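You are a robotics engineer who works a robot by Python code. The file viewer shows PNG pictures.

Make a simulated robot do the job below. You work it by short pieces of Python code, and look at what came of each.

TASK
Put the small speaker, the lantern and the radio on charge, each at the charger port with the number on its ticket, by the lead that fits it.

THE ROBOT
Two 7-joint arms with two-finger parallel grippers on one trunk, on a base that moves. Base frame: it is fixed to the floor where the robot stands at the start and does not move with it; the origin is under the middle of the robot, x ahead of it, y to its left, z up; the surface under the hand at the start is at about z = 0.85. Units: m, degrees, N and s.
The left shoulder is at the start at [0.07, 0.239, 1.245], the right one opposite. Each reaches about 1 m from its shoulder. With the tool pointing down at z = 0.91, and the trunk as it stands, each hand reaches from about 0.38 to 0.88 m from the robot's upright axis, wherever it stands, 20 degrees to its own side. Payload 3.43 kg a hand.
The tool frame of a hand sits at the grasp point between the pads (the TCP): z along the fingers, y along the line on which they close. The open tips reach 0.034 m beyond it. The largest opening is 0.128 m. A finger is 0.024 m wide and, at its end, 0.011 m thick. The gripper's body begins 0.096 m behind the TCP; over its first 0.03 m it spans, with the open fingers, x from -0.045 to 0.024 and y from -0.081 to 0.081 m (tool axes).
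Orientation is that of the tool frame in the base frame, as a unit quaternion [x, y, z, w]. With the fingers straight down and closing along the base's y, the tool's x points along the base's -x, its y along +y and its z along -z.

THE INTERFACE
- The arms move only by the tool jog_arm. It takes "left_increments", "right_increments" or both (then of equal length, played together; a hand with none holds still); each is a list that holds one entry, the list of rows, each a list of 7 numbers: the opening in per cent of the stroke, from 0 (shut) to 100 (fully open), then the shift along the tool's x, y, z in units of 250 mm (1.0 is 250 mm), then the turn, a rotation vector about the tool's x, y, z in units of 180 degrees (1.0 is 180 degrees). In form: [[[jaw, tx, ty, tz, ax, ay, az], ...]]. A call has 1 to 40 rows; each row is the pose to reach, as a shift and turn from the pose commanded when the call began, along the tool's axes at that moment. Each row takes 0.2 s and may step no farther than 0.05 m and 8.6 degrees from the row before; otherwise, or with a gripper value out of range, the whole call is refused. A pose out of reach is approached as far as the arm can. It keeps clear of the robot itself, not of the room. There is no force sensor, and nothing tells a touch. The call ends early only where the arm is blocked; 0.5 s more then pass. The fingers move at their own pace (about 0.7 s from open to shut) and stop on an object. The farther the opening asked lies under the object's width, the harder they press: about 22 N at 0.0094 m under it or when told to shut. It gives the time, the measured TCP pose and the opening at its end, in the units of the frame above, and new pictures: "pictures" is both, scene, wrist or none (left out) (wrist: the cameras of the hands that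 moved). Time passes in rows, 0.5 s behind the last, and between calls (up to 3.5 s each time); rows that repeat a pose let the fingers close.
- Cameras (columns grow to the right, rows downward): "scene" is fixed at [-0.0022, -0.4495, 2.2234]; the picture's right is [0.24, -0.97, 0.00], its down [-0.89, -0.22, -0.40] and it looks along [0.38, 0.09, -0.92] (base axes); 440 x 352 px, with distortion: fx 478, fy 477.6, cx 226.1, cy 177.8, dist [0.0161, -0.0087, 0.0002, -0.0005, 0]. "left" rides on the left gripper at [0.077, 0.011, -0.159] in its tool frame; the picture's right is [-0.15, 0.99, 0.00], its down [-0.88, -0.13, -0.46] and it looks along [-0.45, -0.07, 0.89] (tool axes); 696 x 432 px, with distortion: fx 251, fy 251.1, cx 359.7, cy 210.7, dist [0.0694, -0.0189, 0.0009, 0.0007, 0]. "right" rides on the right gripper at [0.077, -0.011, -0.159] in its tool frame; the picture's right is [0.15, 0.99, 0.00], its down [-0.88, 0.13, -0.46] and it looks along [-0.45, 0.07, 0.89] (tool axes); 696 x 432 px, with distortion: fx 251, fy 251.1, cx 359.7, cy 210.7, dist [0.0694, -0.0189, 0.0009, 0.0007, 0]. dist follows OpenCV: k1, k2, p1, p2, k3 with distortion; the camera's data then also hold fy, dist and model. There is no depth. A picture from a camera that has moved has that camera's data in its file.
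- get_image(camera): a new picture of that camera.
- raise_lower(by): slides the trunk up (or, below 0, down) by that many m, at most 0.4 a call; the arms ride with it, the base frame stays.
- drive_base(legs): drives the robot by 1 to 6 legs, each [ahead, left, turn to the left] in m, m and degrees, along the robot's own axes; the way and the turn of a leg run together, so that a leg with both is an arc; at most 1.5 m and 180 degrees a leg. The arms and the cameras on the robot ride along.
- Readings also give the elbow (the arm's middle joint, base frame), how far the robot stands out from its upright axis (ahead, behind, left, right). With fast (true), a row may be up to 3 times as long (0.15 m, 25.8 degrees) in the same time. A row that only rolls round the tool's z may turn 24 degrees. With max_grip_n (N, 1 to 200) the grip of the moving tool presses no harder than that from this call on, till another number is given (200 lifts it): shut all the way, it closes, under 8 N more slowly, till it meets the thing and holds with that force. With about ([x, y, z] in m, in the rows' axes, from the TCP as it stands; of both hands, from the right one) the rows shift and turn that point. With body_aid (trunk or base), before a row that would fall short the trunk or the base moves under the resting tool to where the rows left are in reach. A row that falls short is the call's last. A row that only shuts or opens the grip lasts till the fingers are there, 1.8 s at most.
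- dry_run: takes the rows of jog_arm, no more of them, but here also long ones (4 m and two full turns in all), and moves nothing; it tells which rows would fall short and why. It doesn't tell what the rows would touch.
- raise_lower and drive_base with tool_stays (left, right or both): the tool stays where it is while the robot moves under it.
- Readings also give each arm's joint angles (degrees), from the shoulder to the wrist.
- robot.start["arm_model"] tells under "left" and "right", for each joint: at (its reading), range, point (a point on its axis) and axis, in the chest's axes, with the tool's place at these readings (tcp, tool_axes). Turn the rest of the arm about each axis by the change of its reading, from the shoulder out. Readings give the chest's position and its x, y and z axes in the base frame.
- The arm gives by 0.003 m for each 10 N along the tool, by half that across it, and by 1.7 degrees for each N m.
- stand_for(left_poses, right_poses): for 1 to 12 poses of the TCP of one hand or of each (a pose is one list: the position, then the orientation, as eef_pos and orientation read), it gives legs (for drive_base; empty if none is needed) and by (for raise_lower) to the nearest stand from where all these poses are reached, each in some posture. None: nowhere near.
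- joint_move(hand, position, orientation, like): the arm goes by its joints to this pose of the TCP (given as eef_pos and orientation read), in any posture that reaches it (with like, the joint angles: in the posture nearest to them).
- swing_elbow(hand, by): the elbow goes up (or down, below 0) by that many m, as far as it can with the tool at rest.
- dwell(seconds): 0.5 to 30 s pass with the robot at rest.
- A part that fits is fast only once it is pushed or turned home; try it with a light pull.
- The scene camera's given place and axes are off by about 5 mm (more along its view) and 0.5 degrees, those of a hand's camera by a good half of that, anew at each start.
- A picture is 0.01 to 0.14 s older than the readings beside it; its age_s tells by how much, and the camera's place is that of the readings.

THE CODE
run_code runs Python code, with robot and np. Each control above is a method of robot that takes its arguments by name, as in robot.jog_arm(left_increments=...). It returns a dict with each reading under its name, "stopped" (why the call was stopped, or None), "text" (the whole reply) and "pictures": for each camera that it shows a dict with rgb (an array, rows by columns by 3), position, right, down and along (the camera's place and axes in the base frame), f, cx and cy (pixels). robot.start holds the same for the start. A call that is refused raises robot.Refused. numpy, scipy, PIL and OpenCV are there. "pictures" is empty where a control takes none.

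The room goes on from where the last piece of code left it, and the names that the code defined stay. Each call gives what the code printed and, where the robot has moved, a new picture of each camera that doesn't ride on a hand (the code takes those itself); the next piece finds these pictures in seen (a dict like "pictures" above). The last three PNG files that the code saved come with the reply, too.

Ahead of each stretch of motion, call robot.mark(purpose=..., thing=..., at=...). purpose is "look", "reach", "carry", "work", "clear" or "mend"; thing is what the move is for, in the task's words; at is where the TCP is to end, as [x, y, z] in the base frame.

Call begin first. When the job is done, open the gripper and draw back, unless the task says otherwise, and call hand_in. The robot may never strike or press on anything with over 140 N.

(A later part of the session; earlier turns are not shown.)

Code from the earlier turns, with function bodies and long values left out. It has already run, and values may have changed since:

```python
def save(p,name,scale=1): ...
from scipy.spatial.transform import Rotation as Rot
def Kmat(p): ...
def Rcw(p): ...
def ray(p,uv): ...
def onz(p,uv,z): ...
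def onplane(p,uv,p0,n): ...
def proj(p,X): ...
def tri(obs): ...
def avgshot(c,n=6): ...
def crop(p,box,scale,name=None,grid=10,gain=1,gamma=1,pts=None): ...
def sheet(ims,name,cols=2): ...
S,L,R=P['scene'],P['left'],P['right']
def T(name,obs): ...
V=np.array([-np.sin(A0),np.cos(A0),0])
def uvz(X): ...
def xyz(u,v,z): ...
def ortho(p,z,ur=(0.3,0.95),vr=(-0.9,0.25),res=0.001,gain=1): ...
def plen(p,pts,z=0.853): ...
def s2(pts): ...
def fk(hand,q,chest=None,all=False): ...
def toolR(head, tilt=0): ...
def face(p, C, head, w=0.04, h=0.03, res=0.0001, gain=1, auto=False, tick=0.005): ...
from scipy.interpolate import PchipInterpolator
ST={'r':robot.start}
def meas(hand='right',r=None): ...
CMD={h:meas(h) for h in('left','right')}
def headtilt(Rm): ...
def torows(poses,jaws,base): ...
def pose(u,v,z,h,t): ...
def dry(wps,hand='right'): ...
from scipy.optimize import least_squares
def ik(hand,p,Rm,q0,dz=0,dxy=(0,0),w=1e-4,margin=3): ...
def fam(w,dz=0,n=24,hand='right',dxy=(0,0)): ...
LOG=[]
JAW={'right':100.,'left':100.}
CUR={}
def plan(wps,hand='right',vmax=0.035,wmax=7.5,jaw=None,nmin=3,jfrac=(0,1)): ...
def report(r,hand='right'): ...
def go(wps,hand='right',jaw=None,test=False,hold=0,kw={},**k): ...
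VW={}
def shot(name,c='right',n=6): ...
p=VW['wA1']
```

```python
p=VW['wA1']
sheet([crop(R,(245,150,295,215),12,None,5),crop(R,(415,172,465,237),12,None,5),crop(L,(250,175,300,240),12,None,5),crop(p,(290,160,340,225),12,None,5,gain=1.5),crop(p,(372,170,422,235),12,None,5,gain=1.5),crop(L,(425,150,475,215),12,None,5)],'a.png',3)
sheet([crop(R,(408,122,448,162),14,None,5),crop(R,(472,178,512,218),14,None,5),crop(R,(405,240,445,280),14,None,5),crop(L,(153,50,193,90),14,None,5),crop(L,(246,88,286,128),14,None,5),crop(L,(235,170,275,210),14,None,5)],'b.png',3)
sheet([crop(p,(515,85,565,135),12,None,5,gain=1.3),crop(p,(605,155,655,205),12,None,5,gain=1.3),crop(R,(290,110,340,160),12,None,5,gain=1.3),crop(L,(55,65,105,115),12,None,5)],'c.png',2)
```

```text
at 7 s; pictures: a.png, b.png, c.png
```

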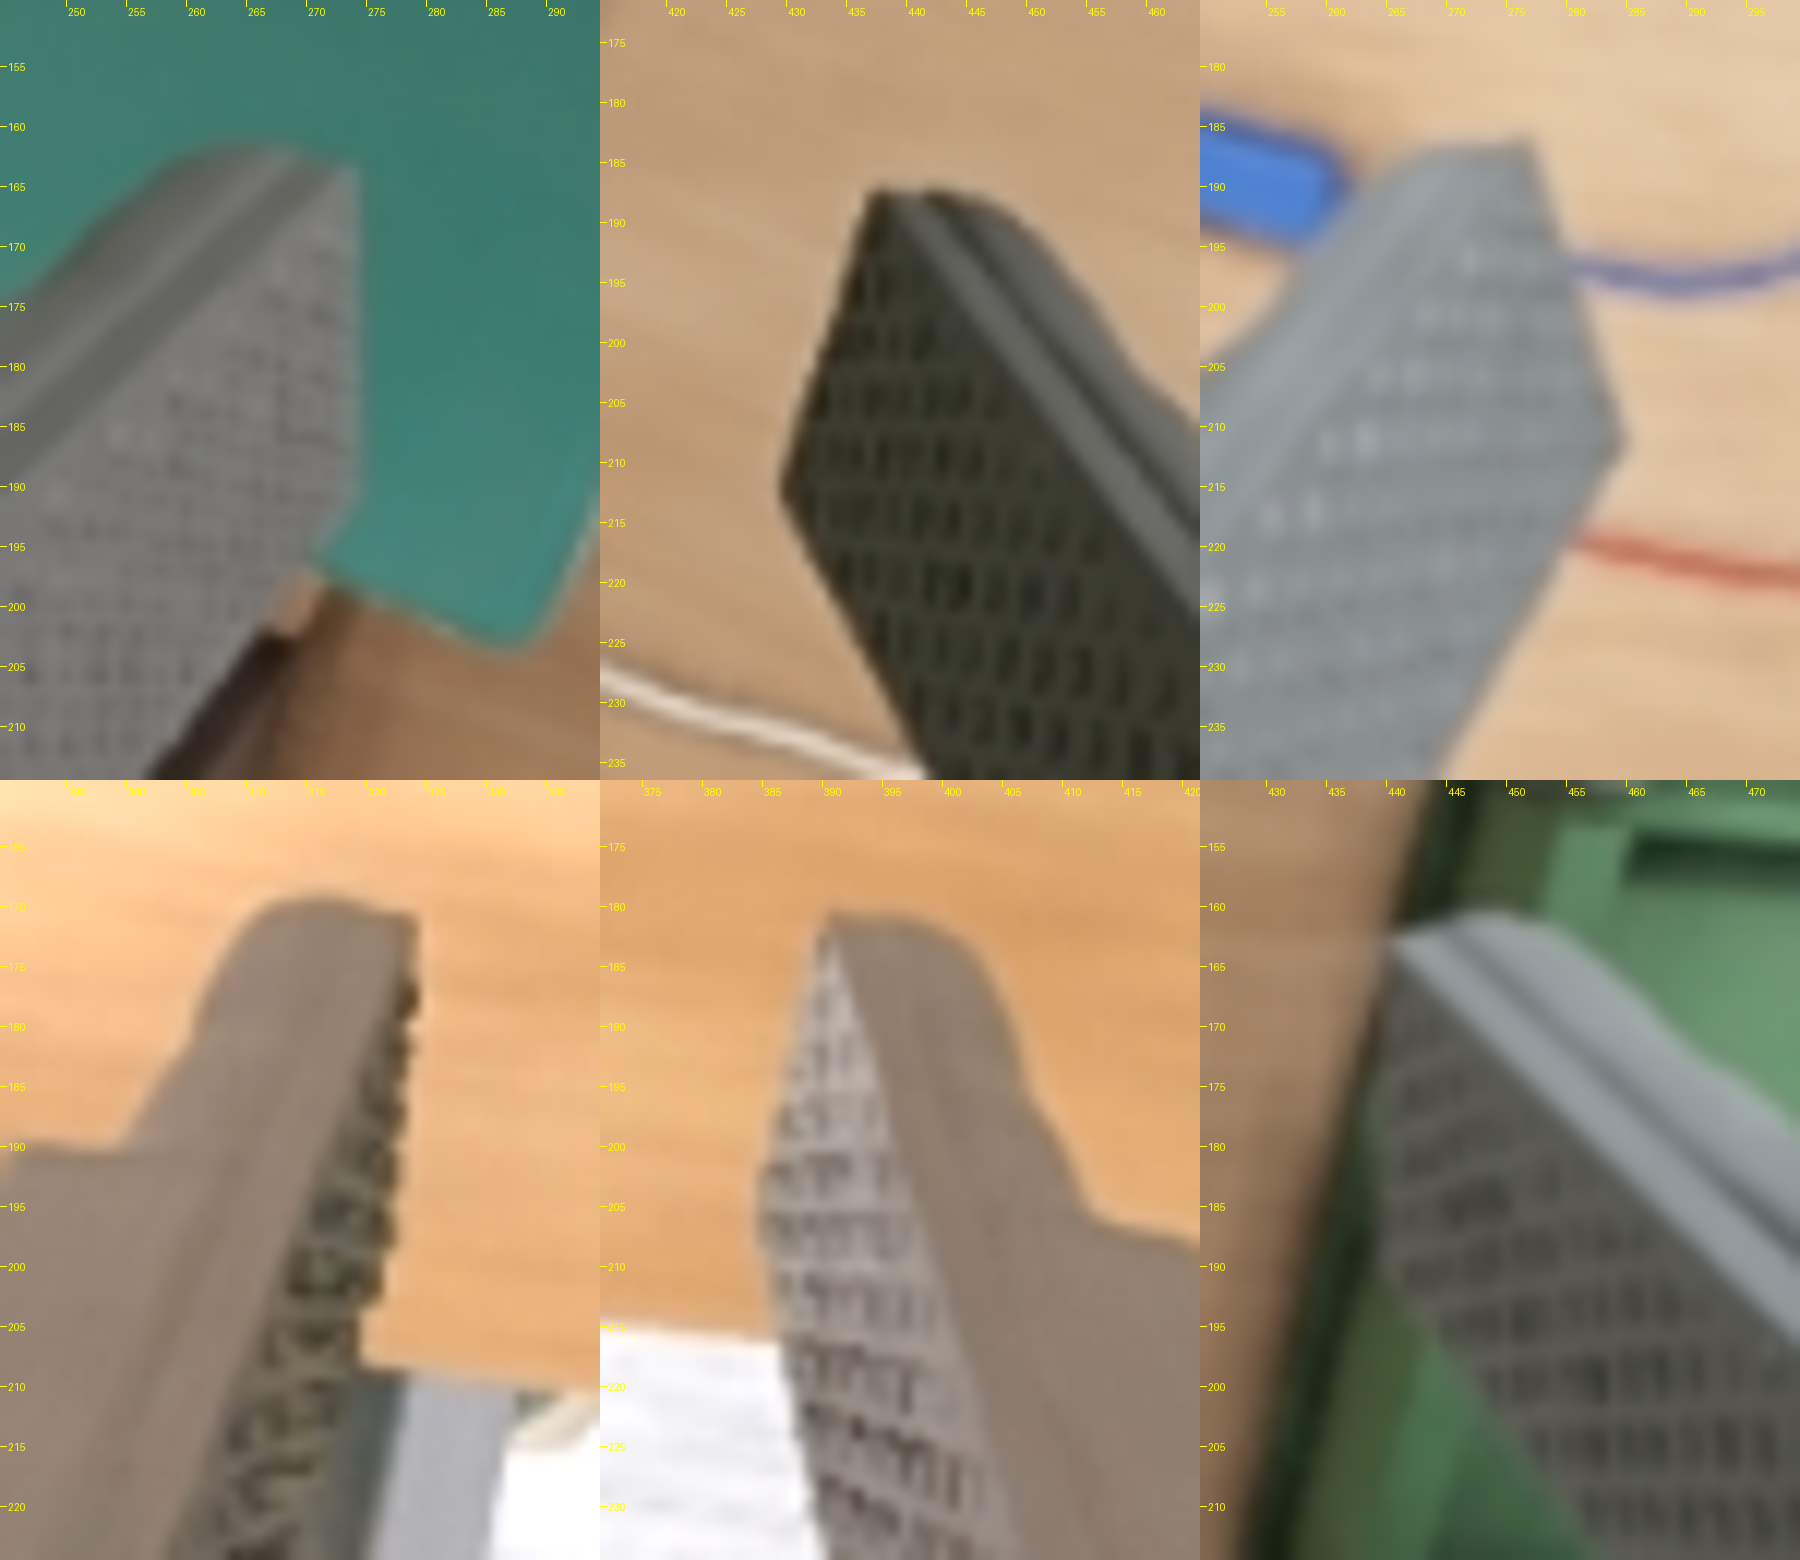

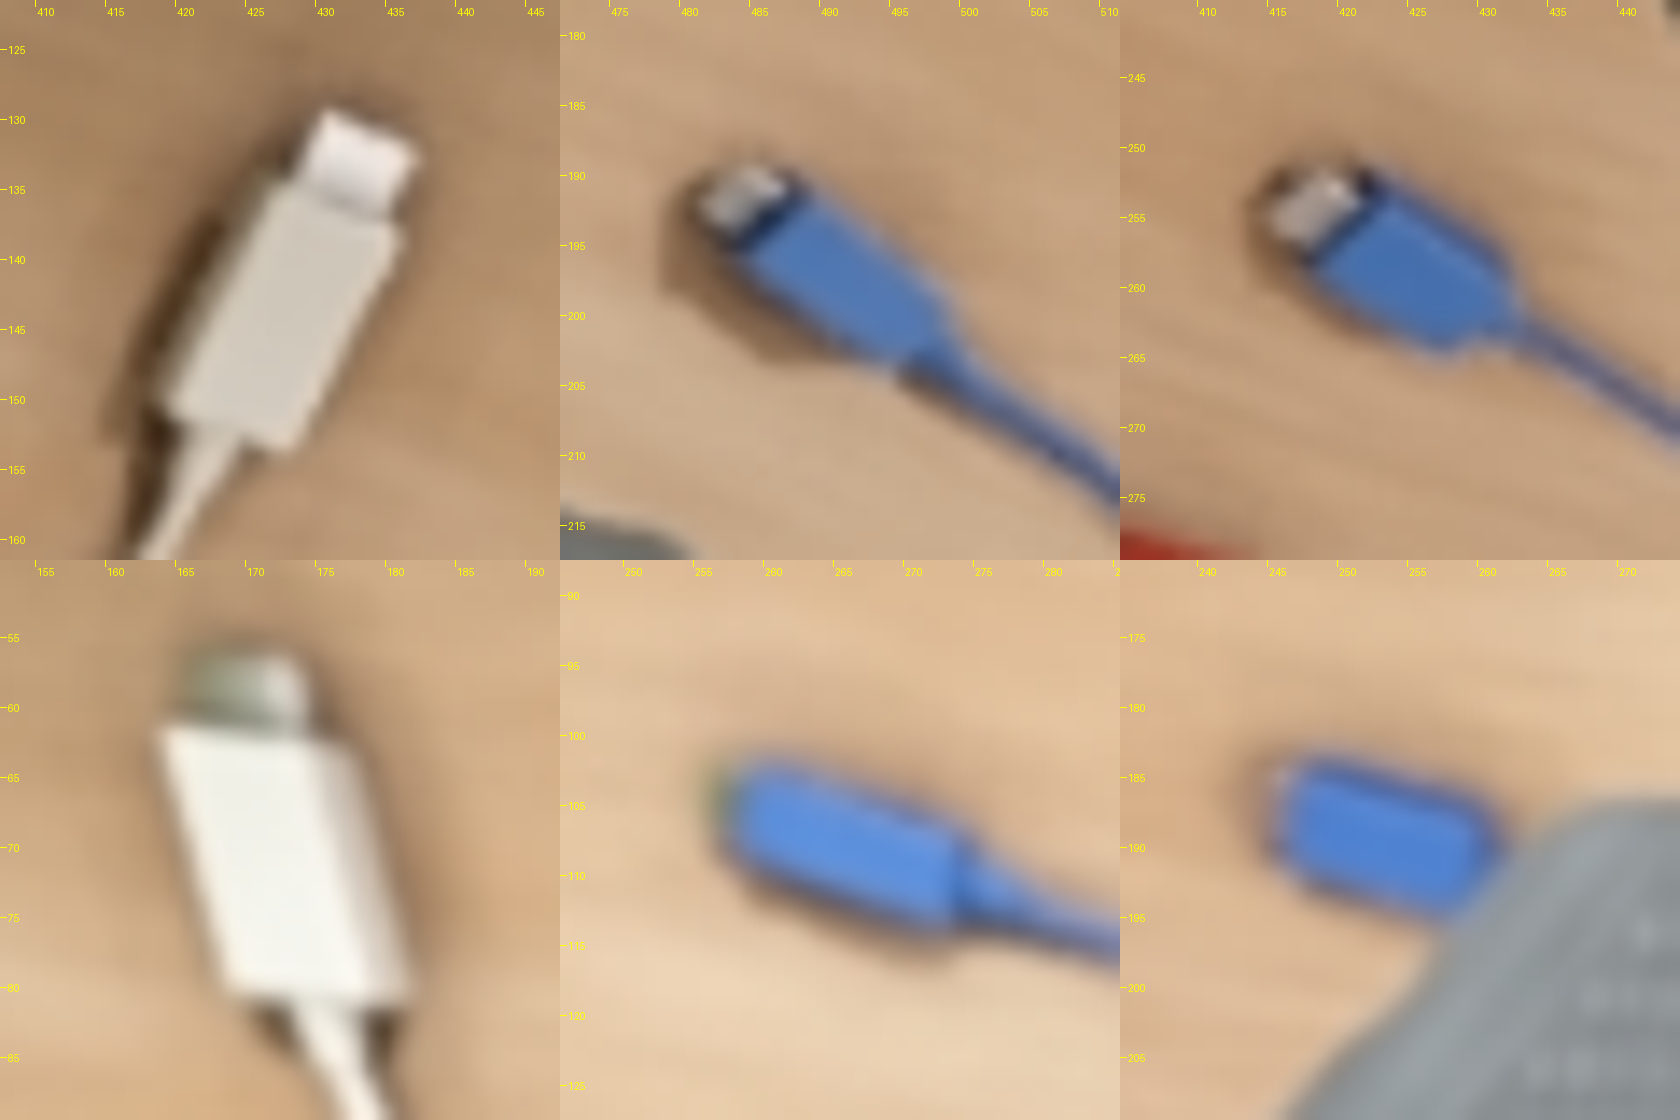

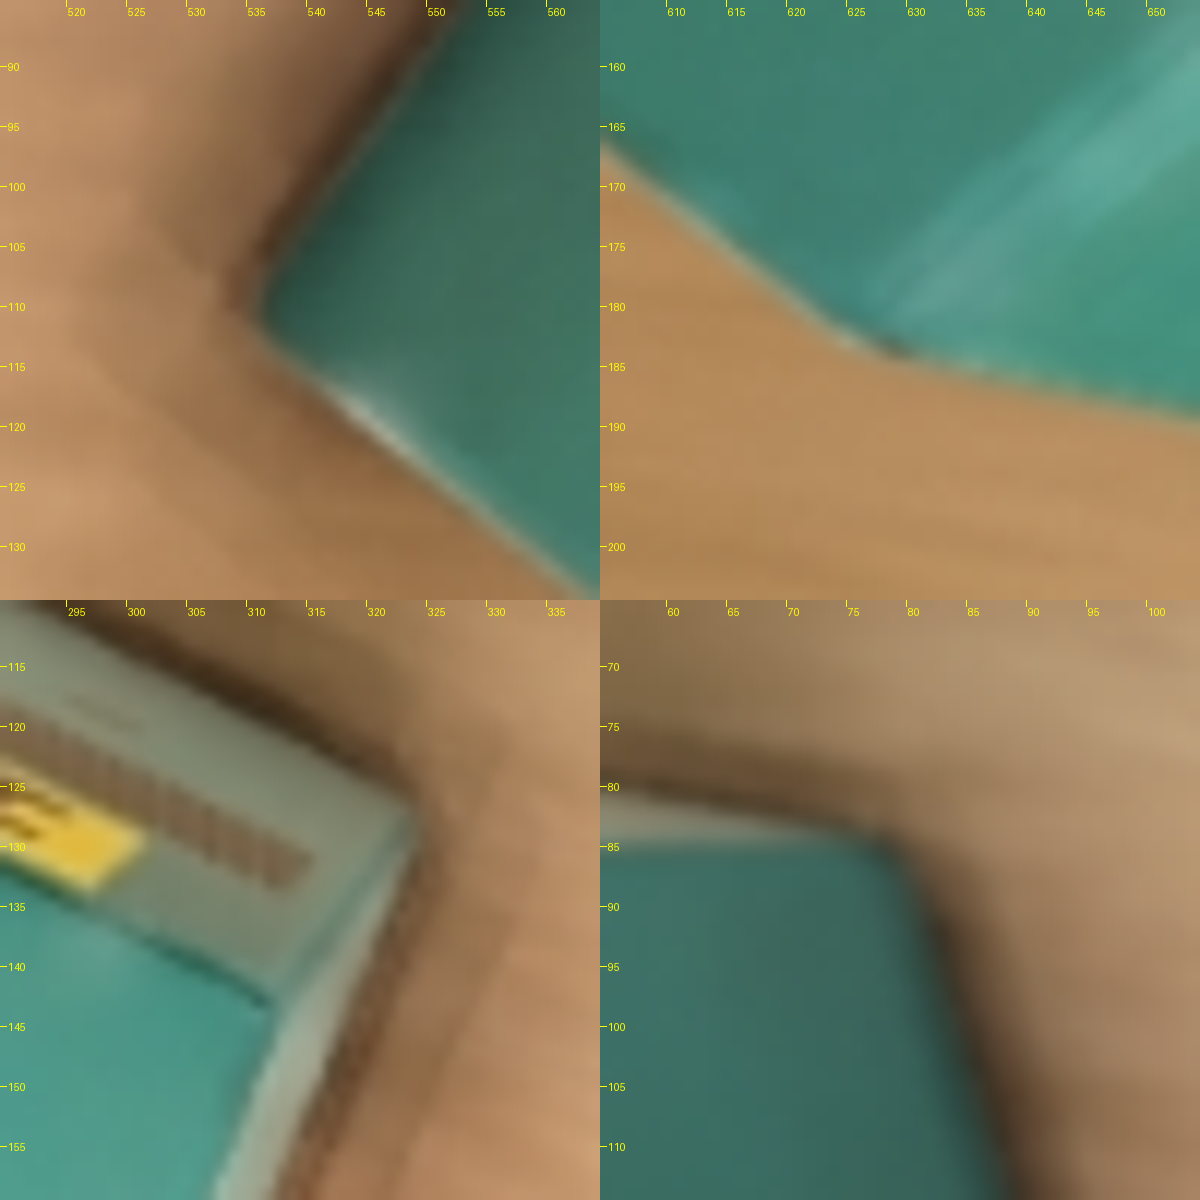

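```python
from scipy import ndimage as ndi
from scipy.sparse import lil_matrix
def nomHE(hand):
    s=1 if hand=='right' else -1
    t=np.array([0.077,-0.011*s,-0.159]); al=np.array([-0.4503,0.0668*s,0.8903]); al/=np.linalg.norm(al)
    rt=np.array([al[1],-al[0],0.]); rt/=np.linalg.norm(rt); rt*=np.sign(rt[1]); dn=np.cross(al,rt)
    return t,np.array([rt,dn,al]).T   # camera axes as columns in the tool frame
for k,h in [('R0','right'),('wA1','right'),('L0','left')]:
    q=VW[k]; t,Rt=q['tcp']; print(np.degrees(Rot.from_matrix((Rcw(q)@Rt).T@nomHE(h)[1].T).as_rotvec()), Rt.T@(q['position']-t))
def toolpose(q,hand):
    # mean of the TCP reading and of the camera's reading
    t,Rt=q['tcp']; tn,Rn=nomHE(hand); R2=Rcw(q).T@Rn.T; R2=Rot.from_matrix(R2).as_matrix()
    Rm=Rot.from_matrix([Rt,R2]).mean().as_matrix(); t2=np.array(q['position'])-Rm@tn
    return (t+t2)/2,Rm
def pj(q,Xc):
    x=Xc[...,0]/Xc[...,2]; y=Xc[...,1]/Xc[...,2]; k1,k2,p1,p2,k3=q['dist']; r2=x*x+y*y; a=1+k1*r2+k2*r2*r2
    return np.stack([q['f']*(x*a+2*p1*x*y+p2*(r2+2*x*x))+q['cx'],q['fy']*(y*a+p1*(r2+2*y*y)+2*p2*x*y)+q['cy']],-1)
HAND={'R0':'right','wA1':'right','L0':'left','S0':'scene'}
OBS={}
def ob(name,sig=0.4,**kw):
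    for k,v in kw.items(): OBS.setdefault(name,{})[k]=(np.array(v,float),sig)
ob('wA_tipL',R0=(437.6,132.6),wA1=(351.6,147.5)); ob('wA_tipR',R0=(430.6,129.2),wA1=(361.6,148.5))
ob('wA_topc',R0=(427.6,143.7),wA1=(358.7,129.8),L0=(171.4,71.2),S0=(215.8,221.2))
ob('wA_FL',R0=(436.5,138.2),wA1=(349.4,141.2),sig=.5); ob('wA_BL',R0=(427.8,154.3),wA1=(351.8,116.5),sig=.5)
ob('bD_topc',R0=(491.8,197.8),wA1=(187.0,55.0),L0=(265.6,107.2),S0=(175.4,185.3))
ob('bD_tipc',R0=(484.4,191.5),wA1=(211.6,63.0),sig=.5)
ob('wD_topc',R0=(568.3,201.3),wA1=(59.2,82.4),L0=(333.6,89.7),S0=(131.3,179.0),sig=.5)
ob('rD_topc',R0=(526.0,111.6),wA1=(259.3,190.2),L0=(231.0,8.8),S0=(163.4,232.7),sig=.5)
ob('bA_topc',R0=(425.8,259.0),L0=(252.7,189.6),S0=(215.8,145.7),sig=.5)
ob('spk_BFL',R0=(324.3,127.5),wA1=(535.2,111.3),L0=(79.3,84.0),sig=.7)
ob('spk_TFL',R0=(312.2,143.3),wA1=(627.5,184.2),S0=(280.5,223.5),sig=.7)
ob('lan_sock',R0=(358.1,251.3),L0=(171.7,194.7),sig=.3)
ob('lan_TFL',L0=(176,211.5),R0=(378.5,281),sig=.7); ob('lan_TFR',L0=(126.5,207.5),R0=(336,266),sig=.7)
ob('rad_sock',S0=(377.8,266.7),R0=(109,73.2)); ob('rad_TFL',S0=(376.3,257),R0=(87,83),sig=.7)
ob('chg_TFR',S0=(369.5,200.7),R0=(148.5,203.5),sig=.7); ob('chg_TFL',S0=(324.7,180),R0=(246,232),L0=(25,192.5),sig=.7); ob('chg_tag3',S0=(355.5,203.3),R0=(188.5,196))
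# finger pad corners: (hand, width, sx, sy, uv)
FING=[('right',.128,1,-1,(274.4,163.0)),('right',.128,-1,-1,(274.4,191.0)),('right',.128,1,1,(436.8,187.1)),('right',.128,-1,1,(429.2,212.5)),
('right',.0512,1,-1,(324.6,170.7)),('right',.0512,1,1,(390.3,180.4)),
('left',.128,1,-1,(277.1,185.9)),('left',.128,-1,-1,(285.4,211.6)),('left',.128,1,1,(440.0,162.8)),('left',.128,-1,1,(439.5,191.0))]
def blob(q,uv,r=11):
    g=np.asarray(q['rgb'],float).mean(2); x,y=int(uv[0]),int(uv[1]); return g[y-r:y+r+1,x-r-3:x+r+4]
sheet([crop(R,(x-15,y-12,x+15,y+12),12,None,5,gain=2) for x,y in [(154,285),(252,293),(463,317),(547,328)]]+[crop(L,(x-15,y-12,x+15,y+12),12,None,5,gain=1.5) for x,y in [(162,323),(245,312),(455,288),(552,280)]],'a.png',4)
```

```text
[ 0.0401 -0.0705 -0.095 ] [ 0.0768 -0.0101 -0.1578]
[-0.0641  0.0662 -0.0268] [ 0.0767 -0.0118 -0.1588]
[-0.0955 -0.0587  0.0119] [ 0.075   0.0124 -0.1605]
at 7 s; pictures: a.png
```

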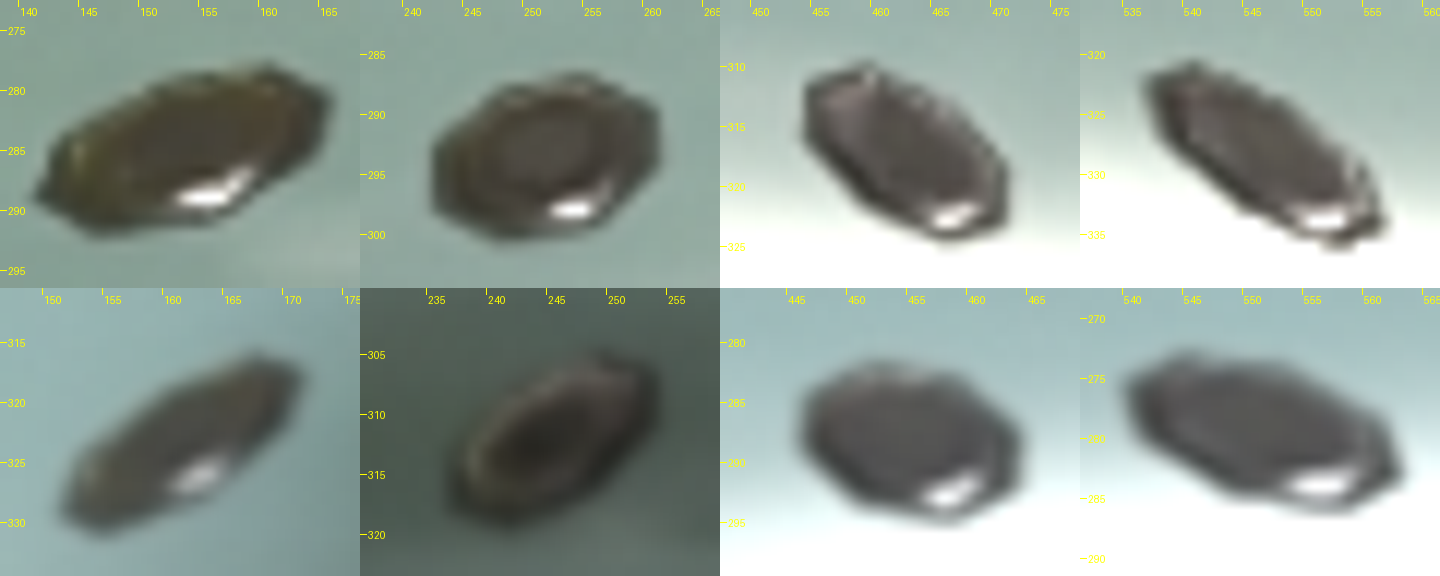

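```python
SCREW={'right':[(153.8,285.0),(252.0,293.6),(463.0,317.1),(547.0,328.4)],'left':[(161.7,323.4),(245.5,312.2),(455.4,288.3),(551.8,279.6)]}
def rv(v): return Rot.from_rotvec(v).as_matrix()
CAL={}; PTS={}; POSE={}
def HE(hand,d=None):
    d=CAL.get(hand,np.zeros(6)) if d is None else d
    t,Rn=nomHE(hand); return t+d[:3],rv(d[3:])@Rn
def camfrom(q,tp,hand,d=None):
    t,Rc=HE(hand,d); return tp[0]+tp[1]@t,tp[1]@Rc
def withcam(q,o,Rc):
    p=dict(q); p['position']=o; p['right'],p['down'],p['along']=Rc.T; return p
def cal(k):
    q=VW[k]; h=HAND[k]
    if h=='scene':
        d=CAL.get('scene',np.zeros(6)); return withcam(q,np.array(q['position'])+d[:3],rv(d[3:])@Rcw(q).T)
    return withcam(q,*camfrom(q,POSE.get(k) or toolpose(q,h),h))
def BA(verbose=True,extra=None):
    views=[k for k in HAND if HAND[k]!='scene' and any(k in o for o in OBS.values())]; names=[n for n in OBS if len(OBS[n])>1]
    base={k:toolpose(VW[k],HAND[k]) for k in views}
    X0=[tri([(cal(k),o[0]) for k,o in OBS[n].items()])[0] for n in names]
    x0=np.r_[np.zeros(18),[0.0115,0.034,0.0,0.024,-0.105,0.035,0.065],np.zeros(6*len(views)),np.ravel(X0)]
    iv=25; ip=iv+6*len(views)
    def unpack(x):
        C={'right':x[0:6],'left':x[6:12],'scene':x[12:18]}
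        TP={k:(base[k][0]+x[iv+6*i:iv+6*i+3],rv(x[iv+6*i+3:iv+6*i+6])@base[k][1]) for i,k in enumerate(views)}
        return C,TP,dict(zip(names,x[ip:].reshape(-1,3)))
    def f(x,det=False):
        C,TP,X=unpack(x); res=[]; D={}
        cams={k:camfrom(VW[k],TP[k],HAND[k],C[HAND[k]]) for k in views}
        for k in HAND:
            if HAND[k]=='scene': cams[k]=(np.array(VW[k]['position'])+C['scene'][:3],rv(C['scene'][3:])@Rcw(VW[k]).T)
        for n in names:
            for k,(uv,sg) in OBS[n].items():
                o,Rc=cams[k]; e=pj(VW[k],(X[n]-o)@Rc)-uv; res.append(e/sg); D[n,k]=e
        a,zt,dy,sx,sz,y1,y2=x[18:25]; he={h:HE(h,C[h]) for h in('left','right')}
        for h,w,s1,s2_,uv in FING:
            t,Rc=he[h]; e=pj(R,(np.array([s1*a,s2_*(w/2+dy),zt])-t)@Rc)-uv; res.append(e/0.35); D['fing',h,w,s1,s2_]=e
        for h in SCREW:
            t,Rc=he[h]
            for y,uv in zip([-y2,-y1,y1,y2],SCREW[h]):
                e=pj(R,(np.array([sx,y,sz])-t)@Rc)-uv; res.append(e/0.4); D['screw',h,y]=e
        res+= [x[0:3]/0.003,x[3:6]/0.005,x[6:9]/0.003,x[9:12]/0.005,x[12:15]/0.007,x[15:18]/0.009,[(zt-0.0337)/0.0005,dy/0.0004]]
        pv=x[iv:ip].reshape(-1,6); res+=[pv[:,:3].ravel()/0.0006,pv[:,3:].ravel()/0.001]
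        if extra: res.append(extra(X))
        if det: return D
        return np.concatenate([np.ravel(r) for r in res])
    s=least_squares(f,x0,x_scale=0.001,loss='soft_l1',f_scale=2)
    C,TP,X=unpack(s.x); CAL.update(C); POSE.update(TP); PTS.update(X)
    cov=np.linalg.inv(s.jac.T@s.jac); sd=np.sqrt(np.diag(cov))
    if verbose:
        print('cost',s.cost,'n',len(s.fun)-len(s.x))
        for i,h in enumerate(['right','left','scene']): print(h,np.round(C[h][:3]*1e3,2),np.round(np.degrees(C[h][3:]),2),'sd',np.round(sd[6*i:6*i+3]*1e3,2),np.round(np.degrees(sd[6*i+3:6*i+6]),2))
        print('geom',s.x[18:25])
        for i,k in enumerate(views): print(k,np.round(s.x[iv+6*i:iv+6*i+3]*1e3,2),np.round(np.degrees(s.x[iv+6*i+3:iv+6*i+6]),2))
        for i,n in enumerate(names): print(n,uvz(X[n]),np.round(sd[ip+3*i:ip+3*i+3]*1e3,1))
        print({k:np.round(v,1).tolist() for k,v in f(s.x,True).items() if np.abs(v).max()>0.7})
    return s
s=BA()
```

```text
cost 19.92097547000912 n 75
right [0.23 2.45 3.87] [-0.07 -0.18 -0.25] sd [0.59 0.27 0.79] [0.06 0.12 0.07]
left [-1.42 -0.32  2.7 ] [-0.3   0.09 -0.13] sd [0.59 0.32 0.79] [0.07 0.12 0.08]
scene [ 0.88  0.5  -3.99] [-0.02  0.03  0.29] sd [5.59 5.77 4.96] [0.22 0.24 0.14]
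geom [ 0.0117  0.0335  0.0004  0.0227 -0.1047  0.0292  0.0532]
R0 [ 0.34  0.35 -0.01] [ 0.   -0.02 -0.04]
wA1 [-0.25 -0.65 -0.14] [0.   0.   0.01]
L0 [-0.09  0.24  0.18] [0.   0.01 0.  ]
wA_tipL [ 0.4617 -0.1954  0.8572] [0.8 0.7 1.7]
wA_tipR [ 0.4612 -0.2077  0.8545] [0.8 0.7 1.7]
wA_topc [ 0.4848 -0.2009  0.858 ] [0.7 0.6 1.4]
wA_FL [ 0.4702 -0.1922  0.8589] [0.8 0.7 2. ]
wA_BL [ 0.4995 -0.1917  0.861 ] [0.8 0.8 2. ]
bD_topc [ 0.5278 -0.0364  0.8593] [0.6 0.7 1.4]
bD_tipc [ 0.5233 -0.0536  0.8533] [0.7 1.4 2.5]
wD_topc [0.481  0.0955 0.8589] [0.7 1.  1.4]
rD_topc [ 0.3805 -0.0813  0.8595] [0.8 0.7 1.5]
bA_topc [ 0.7068 -0.0793  0.8583] [1.3 0.9 2.2]
spk_BFL [ 0.5287 -0.3781  0.8509] [0.9 1.2 2.1]
spk_TFL [ 0.5284 -0.3784  0.9778] [0.8 0.9 1.2]
lan_sock [ 0.7216 -0.2347  0.8926] [1.  0.8 1.7]
lan_TFL [ 0.7276 -0.1912  0.9523] [1.5 1.2 2.1]
lan_TFR [ 0.7245 -0.276   0.9547] [1.4 1.4 2.1]
rad_sock [ 0.5704 -0.669   0.8952] [1.1 3.  3.8]
rad_TFL [ 0.5723 -0.6454  0.9561] [1.3 3.4 4. ]
chg_TFR [ 0.7091 -0.5701  0.9643] [2.8 3.5 4.7]
chg_TFL [ 0.708  -0.4338  0.9614] [1.3 1.6 2. ]
chg_tag3 [ 0.7046 -0.5415  0.9209] [2.4 2.7 4.5]
{('wD_topc', 'R0'): [-1.2, -0.0], ('chg_TFL', 'S0'): [-0.5, 0.7]}
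at 7 s; pictures: none, as the robot has not moved
```

```python
def planN(wps,hand,N=None,vmax=0.035,wmax=7.5,jaw=None,nmin=3,jfrac=(0,1)):
    W=np.array([CUR[hand]]+[list(w) for w in wps],float)
    d=np.diff(W,axis=0); seg=np.maximum(np.linalg.norm(d[:,:3],axis=1)/vmax,np.linalg.norm(d[:,3:],axis=1)/wmax)+1e-6
    s=np.r_[0,np.cumsum(seg)]; f=PchipInterpolator(s,W) if len(W)>2 else (lambda x: W[0]+np.outer(x/s[-1],W[1]-W[0]))
    sf=np.linspace(0,s[-1],600); df=np.diff(f(sf),axis=0)
    c=np.r_[0,np.cumsum(np.maximum(np.linalg.norm(df[:,:3],axis=1)/vmax,np.linalg.norm(df[:,3:],axis=1)/wmax)+1e-12)]
    ramp=min(2.5,max(c[-1],1)); N0=max(nmin,int(np.ceil(c[-1]+ramp))); N=N or N0; ramp*=N/N0
    tt=np.linspace(0,N,2001); vel=np.clip(np.minimum(tt,N-tt)/min(ramp,N/2),0,1); vel=np.sin(vel*np.pi/2)**2; cs=np.cumsum(vel); cs=(cs-cs[0])/(cs[-1]-cs[0])
    ci=np.interp(np.arange(1,N+1),tt,cs)*c[-1]; Wi=f(np.interp(ci,c,sf)); Wi[-1]=W[-1]
    j0=JAW[hand]; j1=j0 if jaw is None else jaw
    return Wi,j0+(j1-j0)*np.clip((np.arange(1,N+1)/N-jfrac[0])/(jfrac[1]-jfrac[0]),0,1)
def play(seqs,test=False,kw={}):
    args={h+'_increments':[torows([pose(*w) for w in Wi],j,CMD[h])] for h,(Wi,j) in seqs.items()}
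    d=robot.dry_run(**args); n=len(list(seqs.values())[0][0])
    if test or 'every row is in reach' not in d['text']:
        print(n,'rows:',d['text']); return None
    r=robot.jog_arm(**args,**kw); ST['r']=r; LOG.append(r)
    for h,(Wi,j) in seqs.items():
        CMD[h]=pose(*Wi[-1]); CUR[h]=np.array(Wi[-1]).copy(); JAW[h]=float(j[-1]); report(r,h)
    if r['stopped']: print(r['text'])
    return r
def go2(wl,wr,jl=None,jr=None,test=False,kl={},kr={},kw={}):
    N=max(len(planN(wl,'left',**kl)[0]),len(planN(wr,'right',**kr)[0]))
    return play({'left':planN(wl,'left',N,jaw=jl,**kl),'right':planN(wr,'right',N,jaw=jr,**kr)},test,kw)
def dry2(wl,wr):
    a={h+'_increments':[torows([pose(*w) for w in ws],[50]*len(ws),CMD[h])] for h,ws in (('left',wl),('right',wr))}
    print(robot.dry_run(**a)['text'])
wl=[(0.52,0.12,1.12,85,16),(0.502,0.098,0.99,169,32),(0.502,0.098,0.886,169,32),(0.51,0.09,0.95,160,32),(0.56,-0.02,0.98,76,32),(0.61,-0.2,0.96,5,32),(0.65,-0.235,0.925,-16,32),(0.69,-0.236,0.92,-16,32)]
wr=[(0.497,-0.201,0.94,-193,15),(0.497,-0.201,0.895,-193,15),(0.497,-0.201,0.886,-193,15),(0.52,-0.22,0.97,-170,15),(0.62,-0.32,1.035,-115,15),(0.668,-0.48,1.035,-100,15),(0.655,-0.545,0.95,-50,15),(0.68,-0.542,0.925,-14,15)]
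dry2(wl,wr)
ql=np.array(robot.start['left_joint angles'])
for w in wl:
    ql,e=ik('left',*pose(*w),ql); print(np.round(ql),round(e,4),uvz(fk('left',ql,all=True)[2][3]))
```

```text
left hand would fall short: row 6, 7, 8 (row 6: joint 2, 6 at its end (1 is at the shoulder); short by 0.155 m and 59.0 degrees; no clear posture reaches the last pose from here; it does with the base 0.0 m ahead and -0.1 to the left and the trunk moved by 0.15; it does with the tool turned by [-24.0, 7.0, -16.0] degrees about the base axes; with body_aid the robot looks for a place from which the rows are in reach)
[108.   7. -97.  96. -75.  99.  -8.] 0.0 [0.4015 0.3673 1.3747]
[  97.    5. -110.   78.  -52.   90.   56.] 0.0 [0.4232 0.3579 1.2835]
[  88.    3. -114.   74.  -58.   85.   52.] 0.0 [0.4276 0.344  1.2178]
[  93.    0. -111.   73.  -56.   92.   47.] 0.0 [0.4319 0.3266 1.2552]
[ 88. -20. -98.  68. -98. 112. -18.] 0.0049 [0.4316 0.1723 1.2262]
[  76.  -20.  -90.   80. -135.   89.  -79.] 0.0505 [0.4215 0.1695 1.1529]
[  72.  -20.  -90.   73. -140.   73. -102.] 0.0497 [0.4127 0.1673 1.1214]
[  72.  -20.  -90.   67. -140.   67. -105.] 0.0595 [0.4135 0.1675 1.1239]
at 7 s; pictures: scene
```

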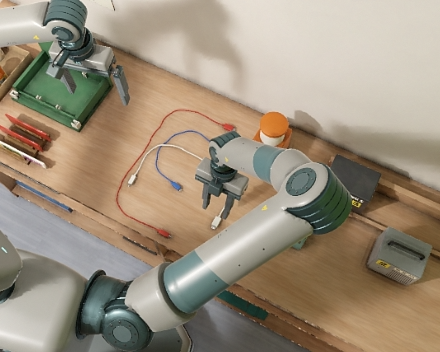

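```python
sheet([ortho(cal('wA1'),0.0,(-1.0,0.5),(-1.6,0.8),0.003),ortho(cal('R0'),0.0,(-0.3,0.7),(-1.6,0.8),0.003),ortho(cal('R0'),0.3,(-0.3,0.7),(-1.6,0.8),0.003)],'a.png',1)
def p7(w): p,Rm=pose(*w); return list(map(float,np.r_[p,Rot.from_matrix(Rm).as_quat()]))
r=robot.stand_for(left_poses=[p7((0.69,-0.236,0.92,-16,32)),p7((0.64,-0.236,0.93,-16,32))],right_poses=[p7((0.68,-0.542,0.925,-14,15)),p7((0.715,-0.07,0.886,-112,15))]); print(r['text'])
r=robot.stand_for(left_poses=[p7((0.69,-0.236,0.92,-16,32)),p7((0.64,-0.236,0.93,-16,32))],right_poses=[p7((0.68,-0.542,0.925,-14,15)),p7((0.788,-0.07,0.886,-106,15)),p7((0.5,-0.669,0.925,-14,30))]); print(r['text'])
for dv in (-0.12,-0.16,-0.2):
  for dz in (0,0.1):
    d=(dv*V)[:2]
    ql,e=ik('left',*pose(0.69,-0.236,0.92,-16,32),np.array([72,-15,-90,67,-130,67,-105.]),dz,d)
    qr,e2=ik('right',*pose(0.788,-0.07,0.886,-106,15),np.array([82,22,-97,57,-100,89,-40.]),dz,d)
    qb,e3=ik('right',*pose(0.71,-0.07,0.886,-112,15),np.array([82,22,-97,57,-100,89,-40.]),dz,d)
    print(dv,dz,np.round(ql),round(e,3),'| redA',np.round(qr),round(e2,3),'| blueA',np.round(qb),round(e3,3))
```

```text
legs: [[0.0, -0.15, 0.0]]
by: -0.1
legs: [[0.0, -0.15, 0.0]]
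by: -0.1
-0.12 0 [  77.  -17.  -94.   68. -132.   75. -106.] 0.0 | redA [ 81.   3. -96.  33. -99.  90. -42.] 0.0 | blueA [ 82.  13. -96.  63. -98.  94. -17.] 0.0
-0.12 0.1 [  69.  -18.  -98.   59. -138.   67. -106.] 0.0 | redA [  73.   -7.  -95.   10. -103.   80.  -53.] 0.005 | blueA [  74.    9.  -98.   53. -102.   86.  -21.] 0.0
-0.16 0 [  78.  -11.  -94.   74. -132.   75. -105.] 0.0 | redA [  80.  -10.  -93.   10. -102.   89.  -52.] 0.002 | blueA [ 81.   7. -96.  55. -98.  94. -18.] 0.0
-0.16 0.1 [  69.  -13.  -98.   66. -139.   68. -105.] 0.0 | redA [  73.  -10.  -93.   10. -105.   79.  -51.] 0.017 | blueA [  74.    2.  -98.   44. -102.   86.  -23.] 0.0
-0.2 0 [  79.   -6.  -95.   79. -131.   75. -104.] 0.0 | redA [  80.  -13.  -93.   10. -102.   87.  -50.] 0.014 | blueA [ 81.   0. -96.  46. -98.  94. -21.] 0.0
-0.2 0.1 [  70.   -7.  -98.   71. -139.   68. -105.] 0.0 | redA [  73.  -12.  -92.   10. -107.   77.  -48.] 0.029 | blueA [  73.   -6.  -98.   31. -101.   86.  -28.] 0.0
at 7 s; pictures: scene, a.png
```

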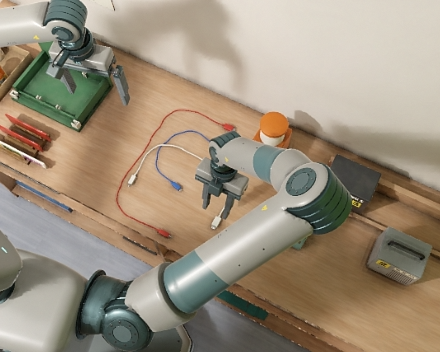

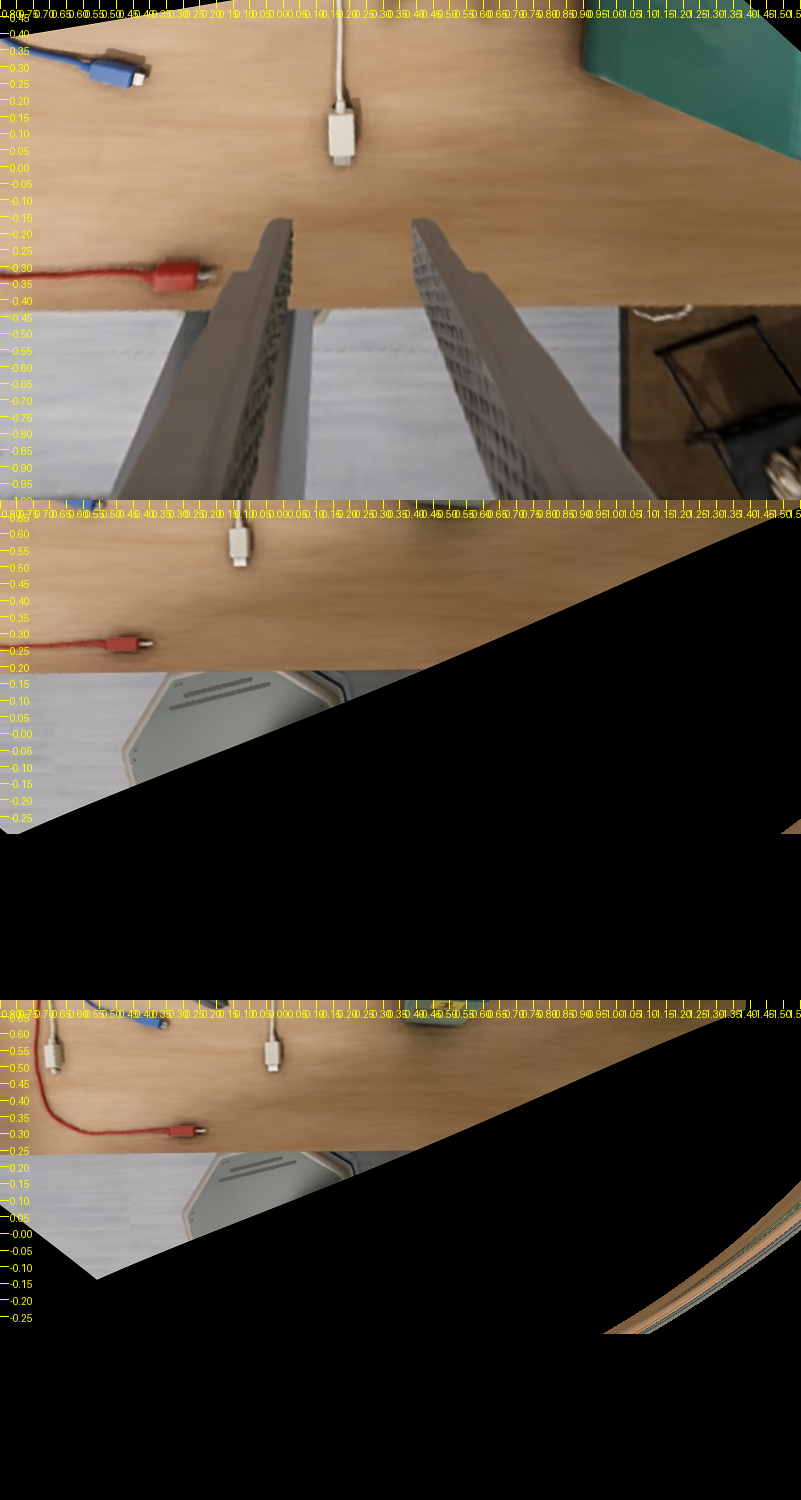

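```python
robot.mark(purpose='reach',thing='white lead, both plugs',at=list(xyz(0.497,-0.201,0.887)))
r=go2([(0.52,0.12,1.12,85,16),(0.499,0.0968,0.975,170,32)],[(0.4968,-0.2015,0.897,-193,15)],jl=21,jr=27)
if r:
    shot('wA2'); shot('wD1','left'); HAND['wA2']='right'; HAND['wD1']='left'
    save(VW['wA2'],'a.png',2); save(VW['wD1'],'b.png',2)
```

```text
t=13.4 stopped None | meas uvz [0.4979 0.0972 0.9764] head/tilt/roll [169.86  32.17   0.06] | cmd [  0.499    0.0968   0.975  170.      32.    ] | grip 0.0274 | q [101.3, 3.2, -118.9, 80.8, -45.1, 82.6, 52.5] elbow [0.4951, 0.2328, 1.3154] chest z 1.2447
t=13.4 stopped None | meas uvz [ 0.4963 -0.2001  0.8967] head/tilt/roll [166.67  15.16  -0.08] | cmd [   0.4968   -0.2015    0.897  -193.       15.    ] | grip 0.0347 | q [-59.4, 139.7, 22.1, 120.5, -69.3, 43.9, 63.3] elbow [0.3737, -0.5084, 1.3908] chest z 1.2447
at 13 s; pictures: scene, a.png, b.png
```

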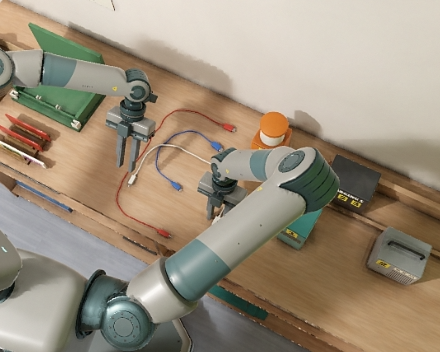

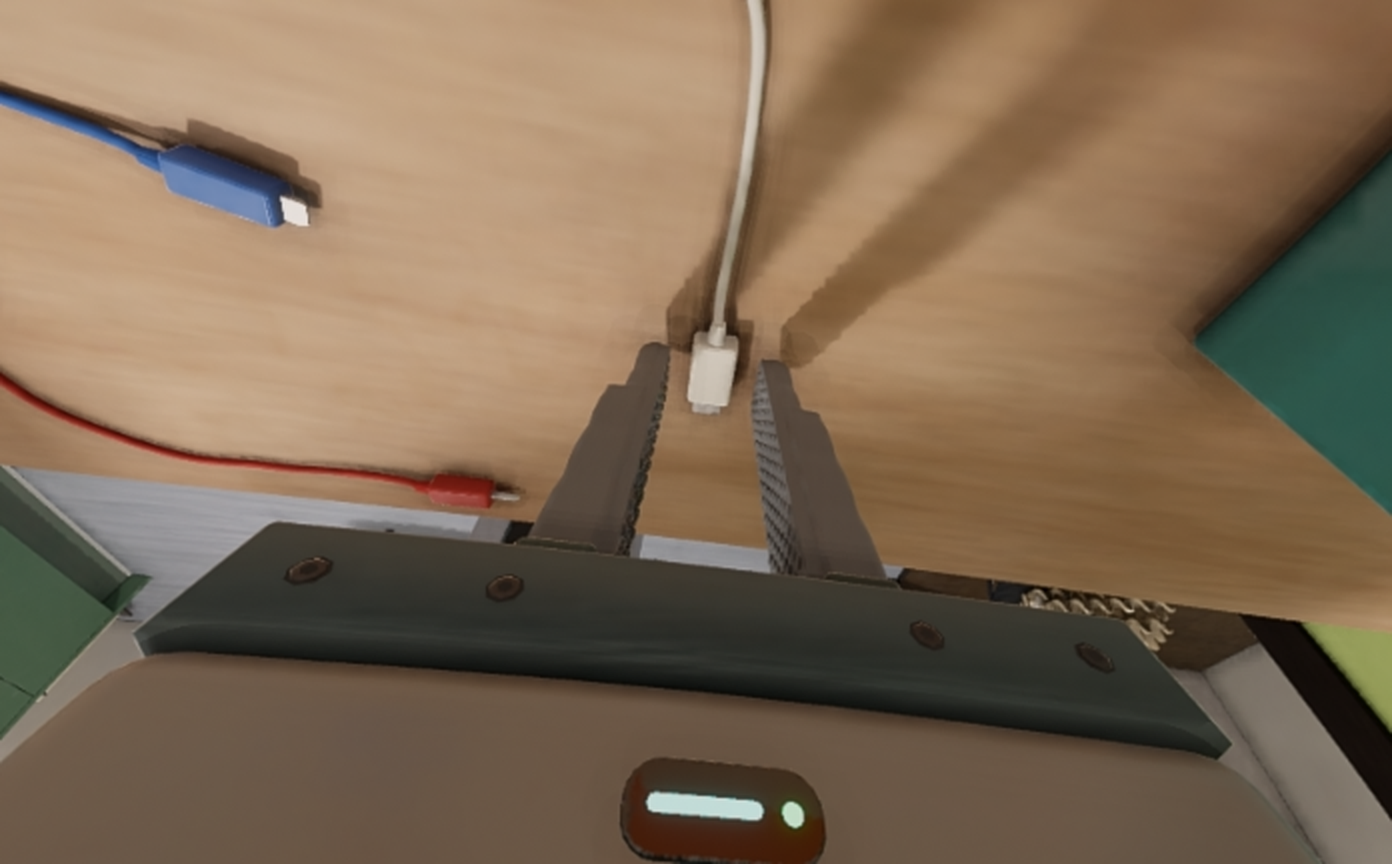

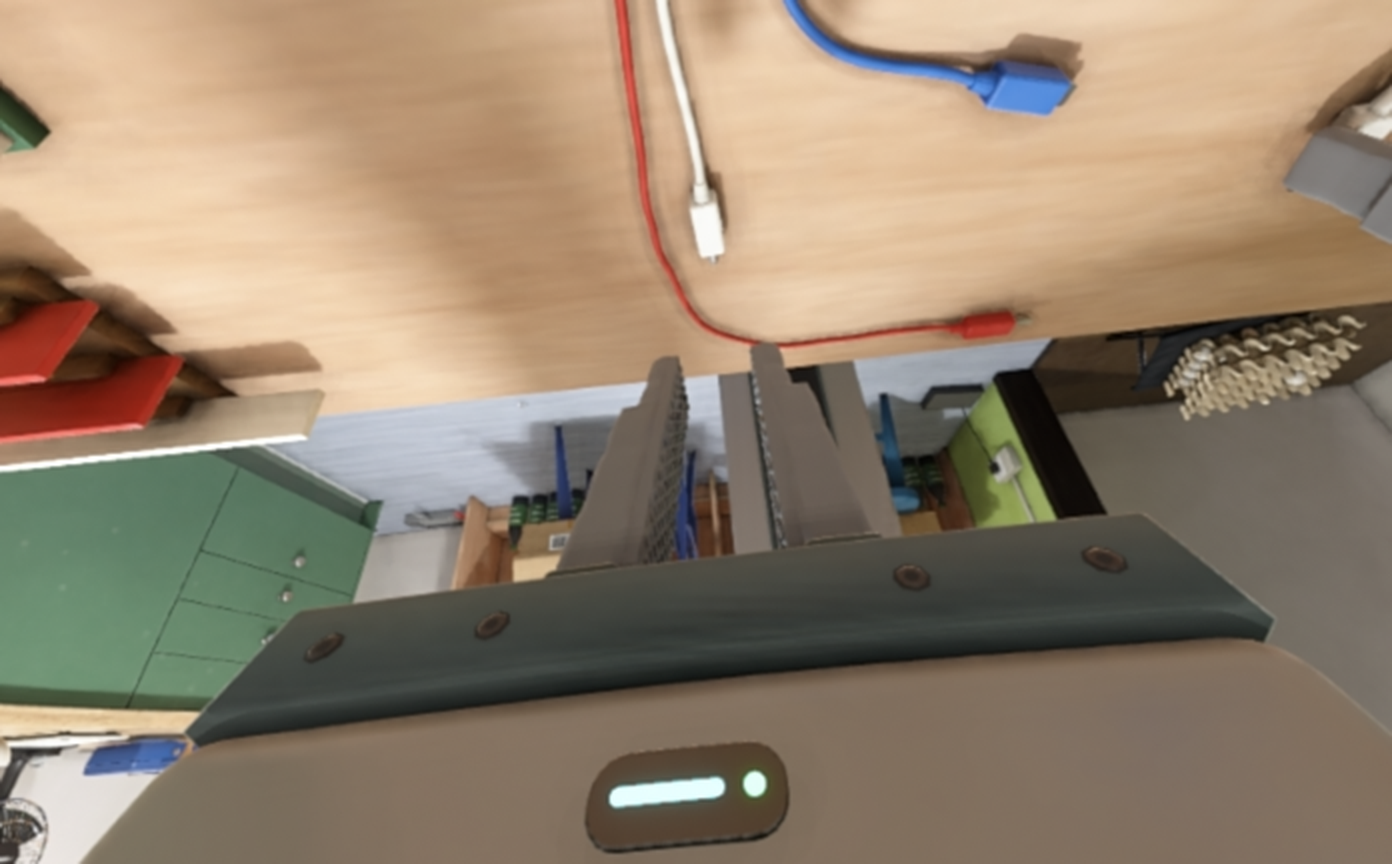

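```python
a,b=VW['wA2'],VW['wD1']
sheet([crop(a,(330,155,385,215),14,None,5),crop(a,(205,220,270,280),12,None,5,gain=1.3),crop(a,(70,60,170,125),8,None,5),crop(a,(575,140,630,200),10,None,5,gain=1.4)],'a.png',2)
sheet([crop(b,(330,82,380,140),14,None,5,gamma=2),crop(b,(465,140,525,185),14,None,5),crop(b,(478,15,545,70),12,None,5),crop(b,(318,160,400,205),10,None,5)],'b.png',2)
```

```text
at 13 s; pictures: a.png, b.png
```

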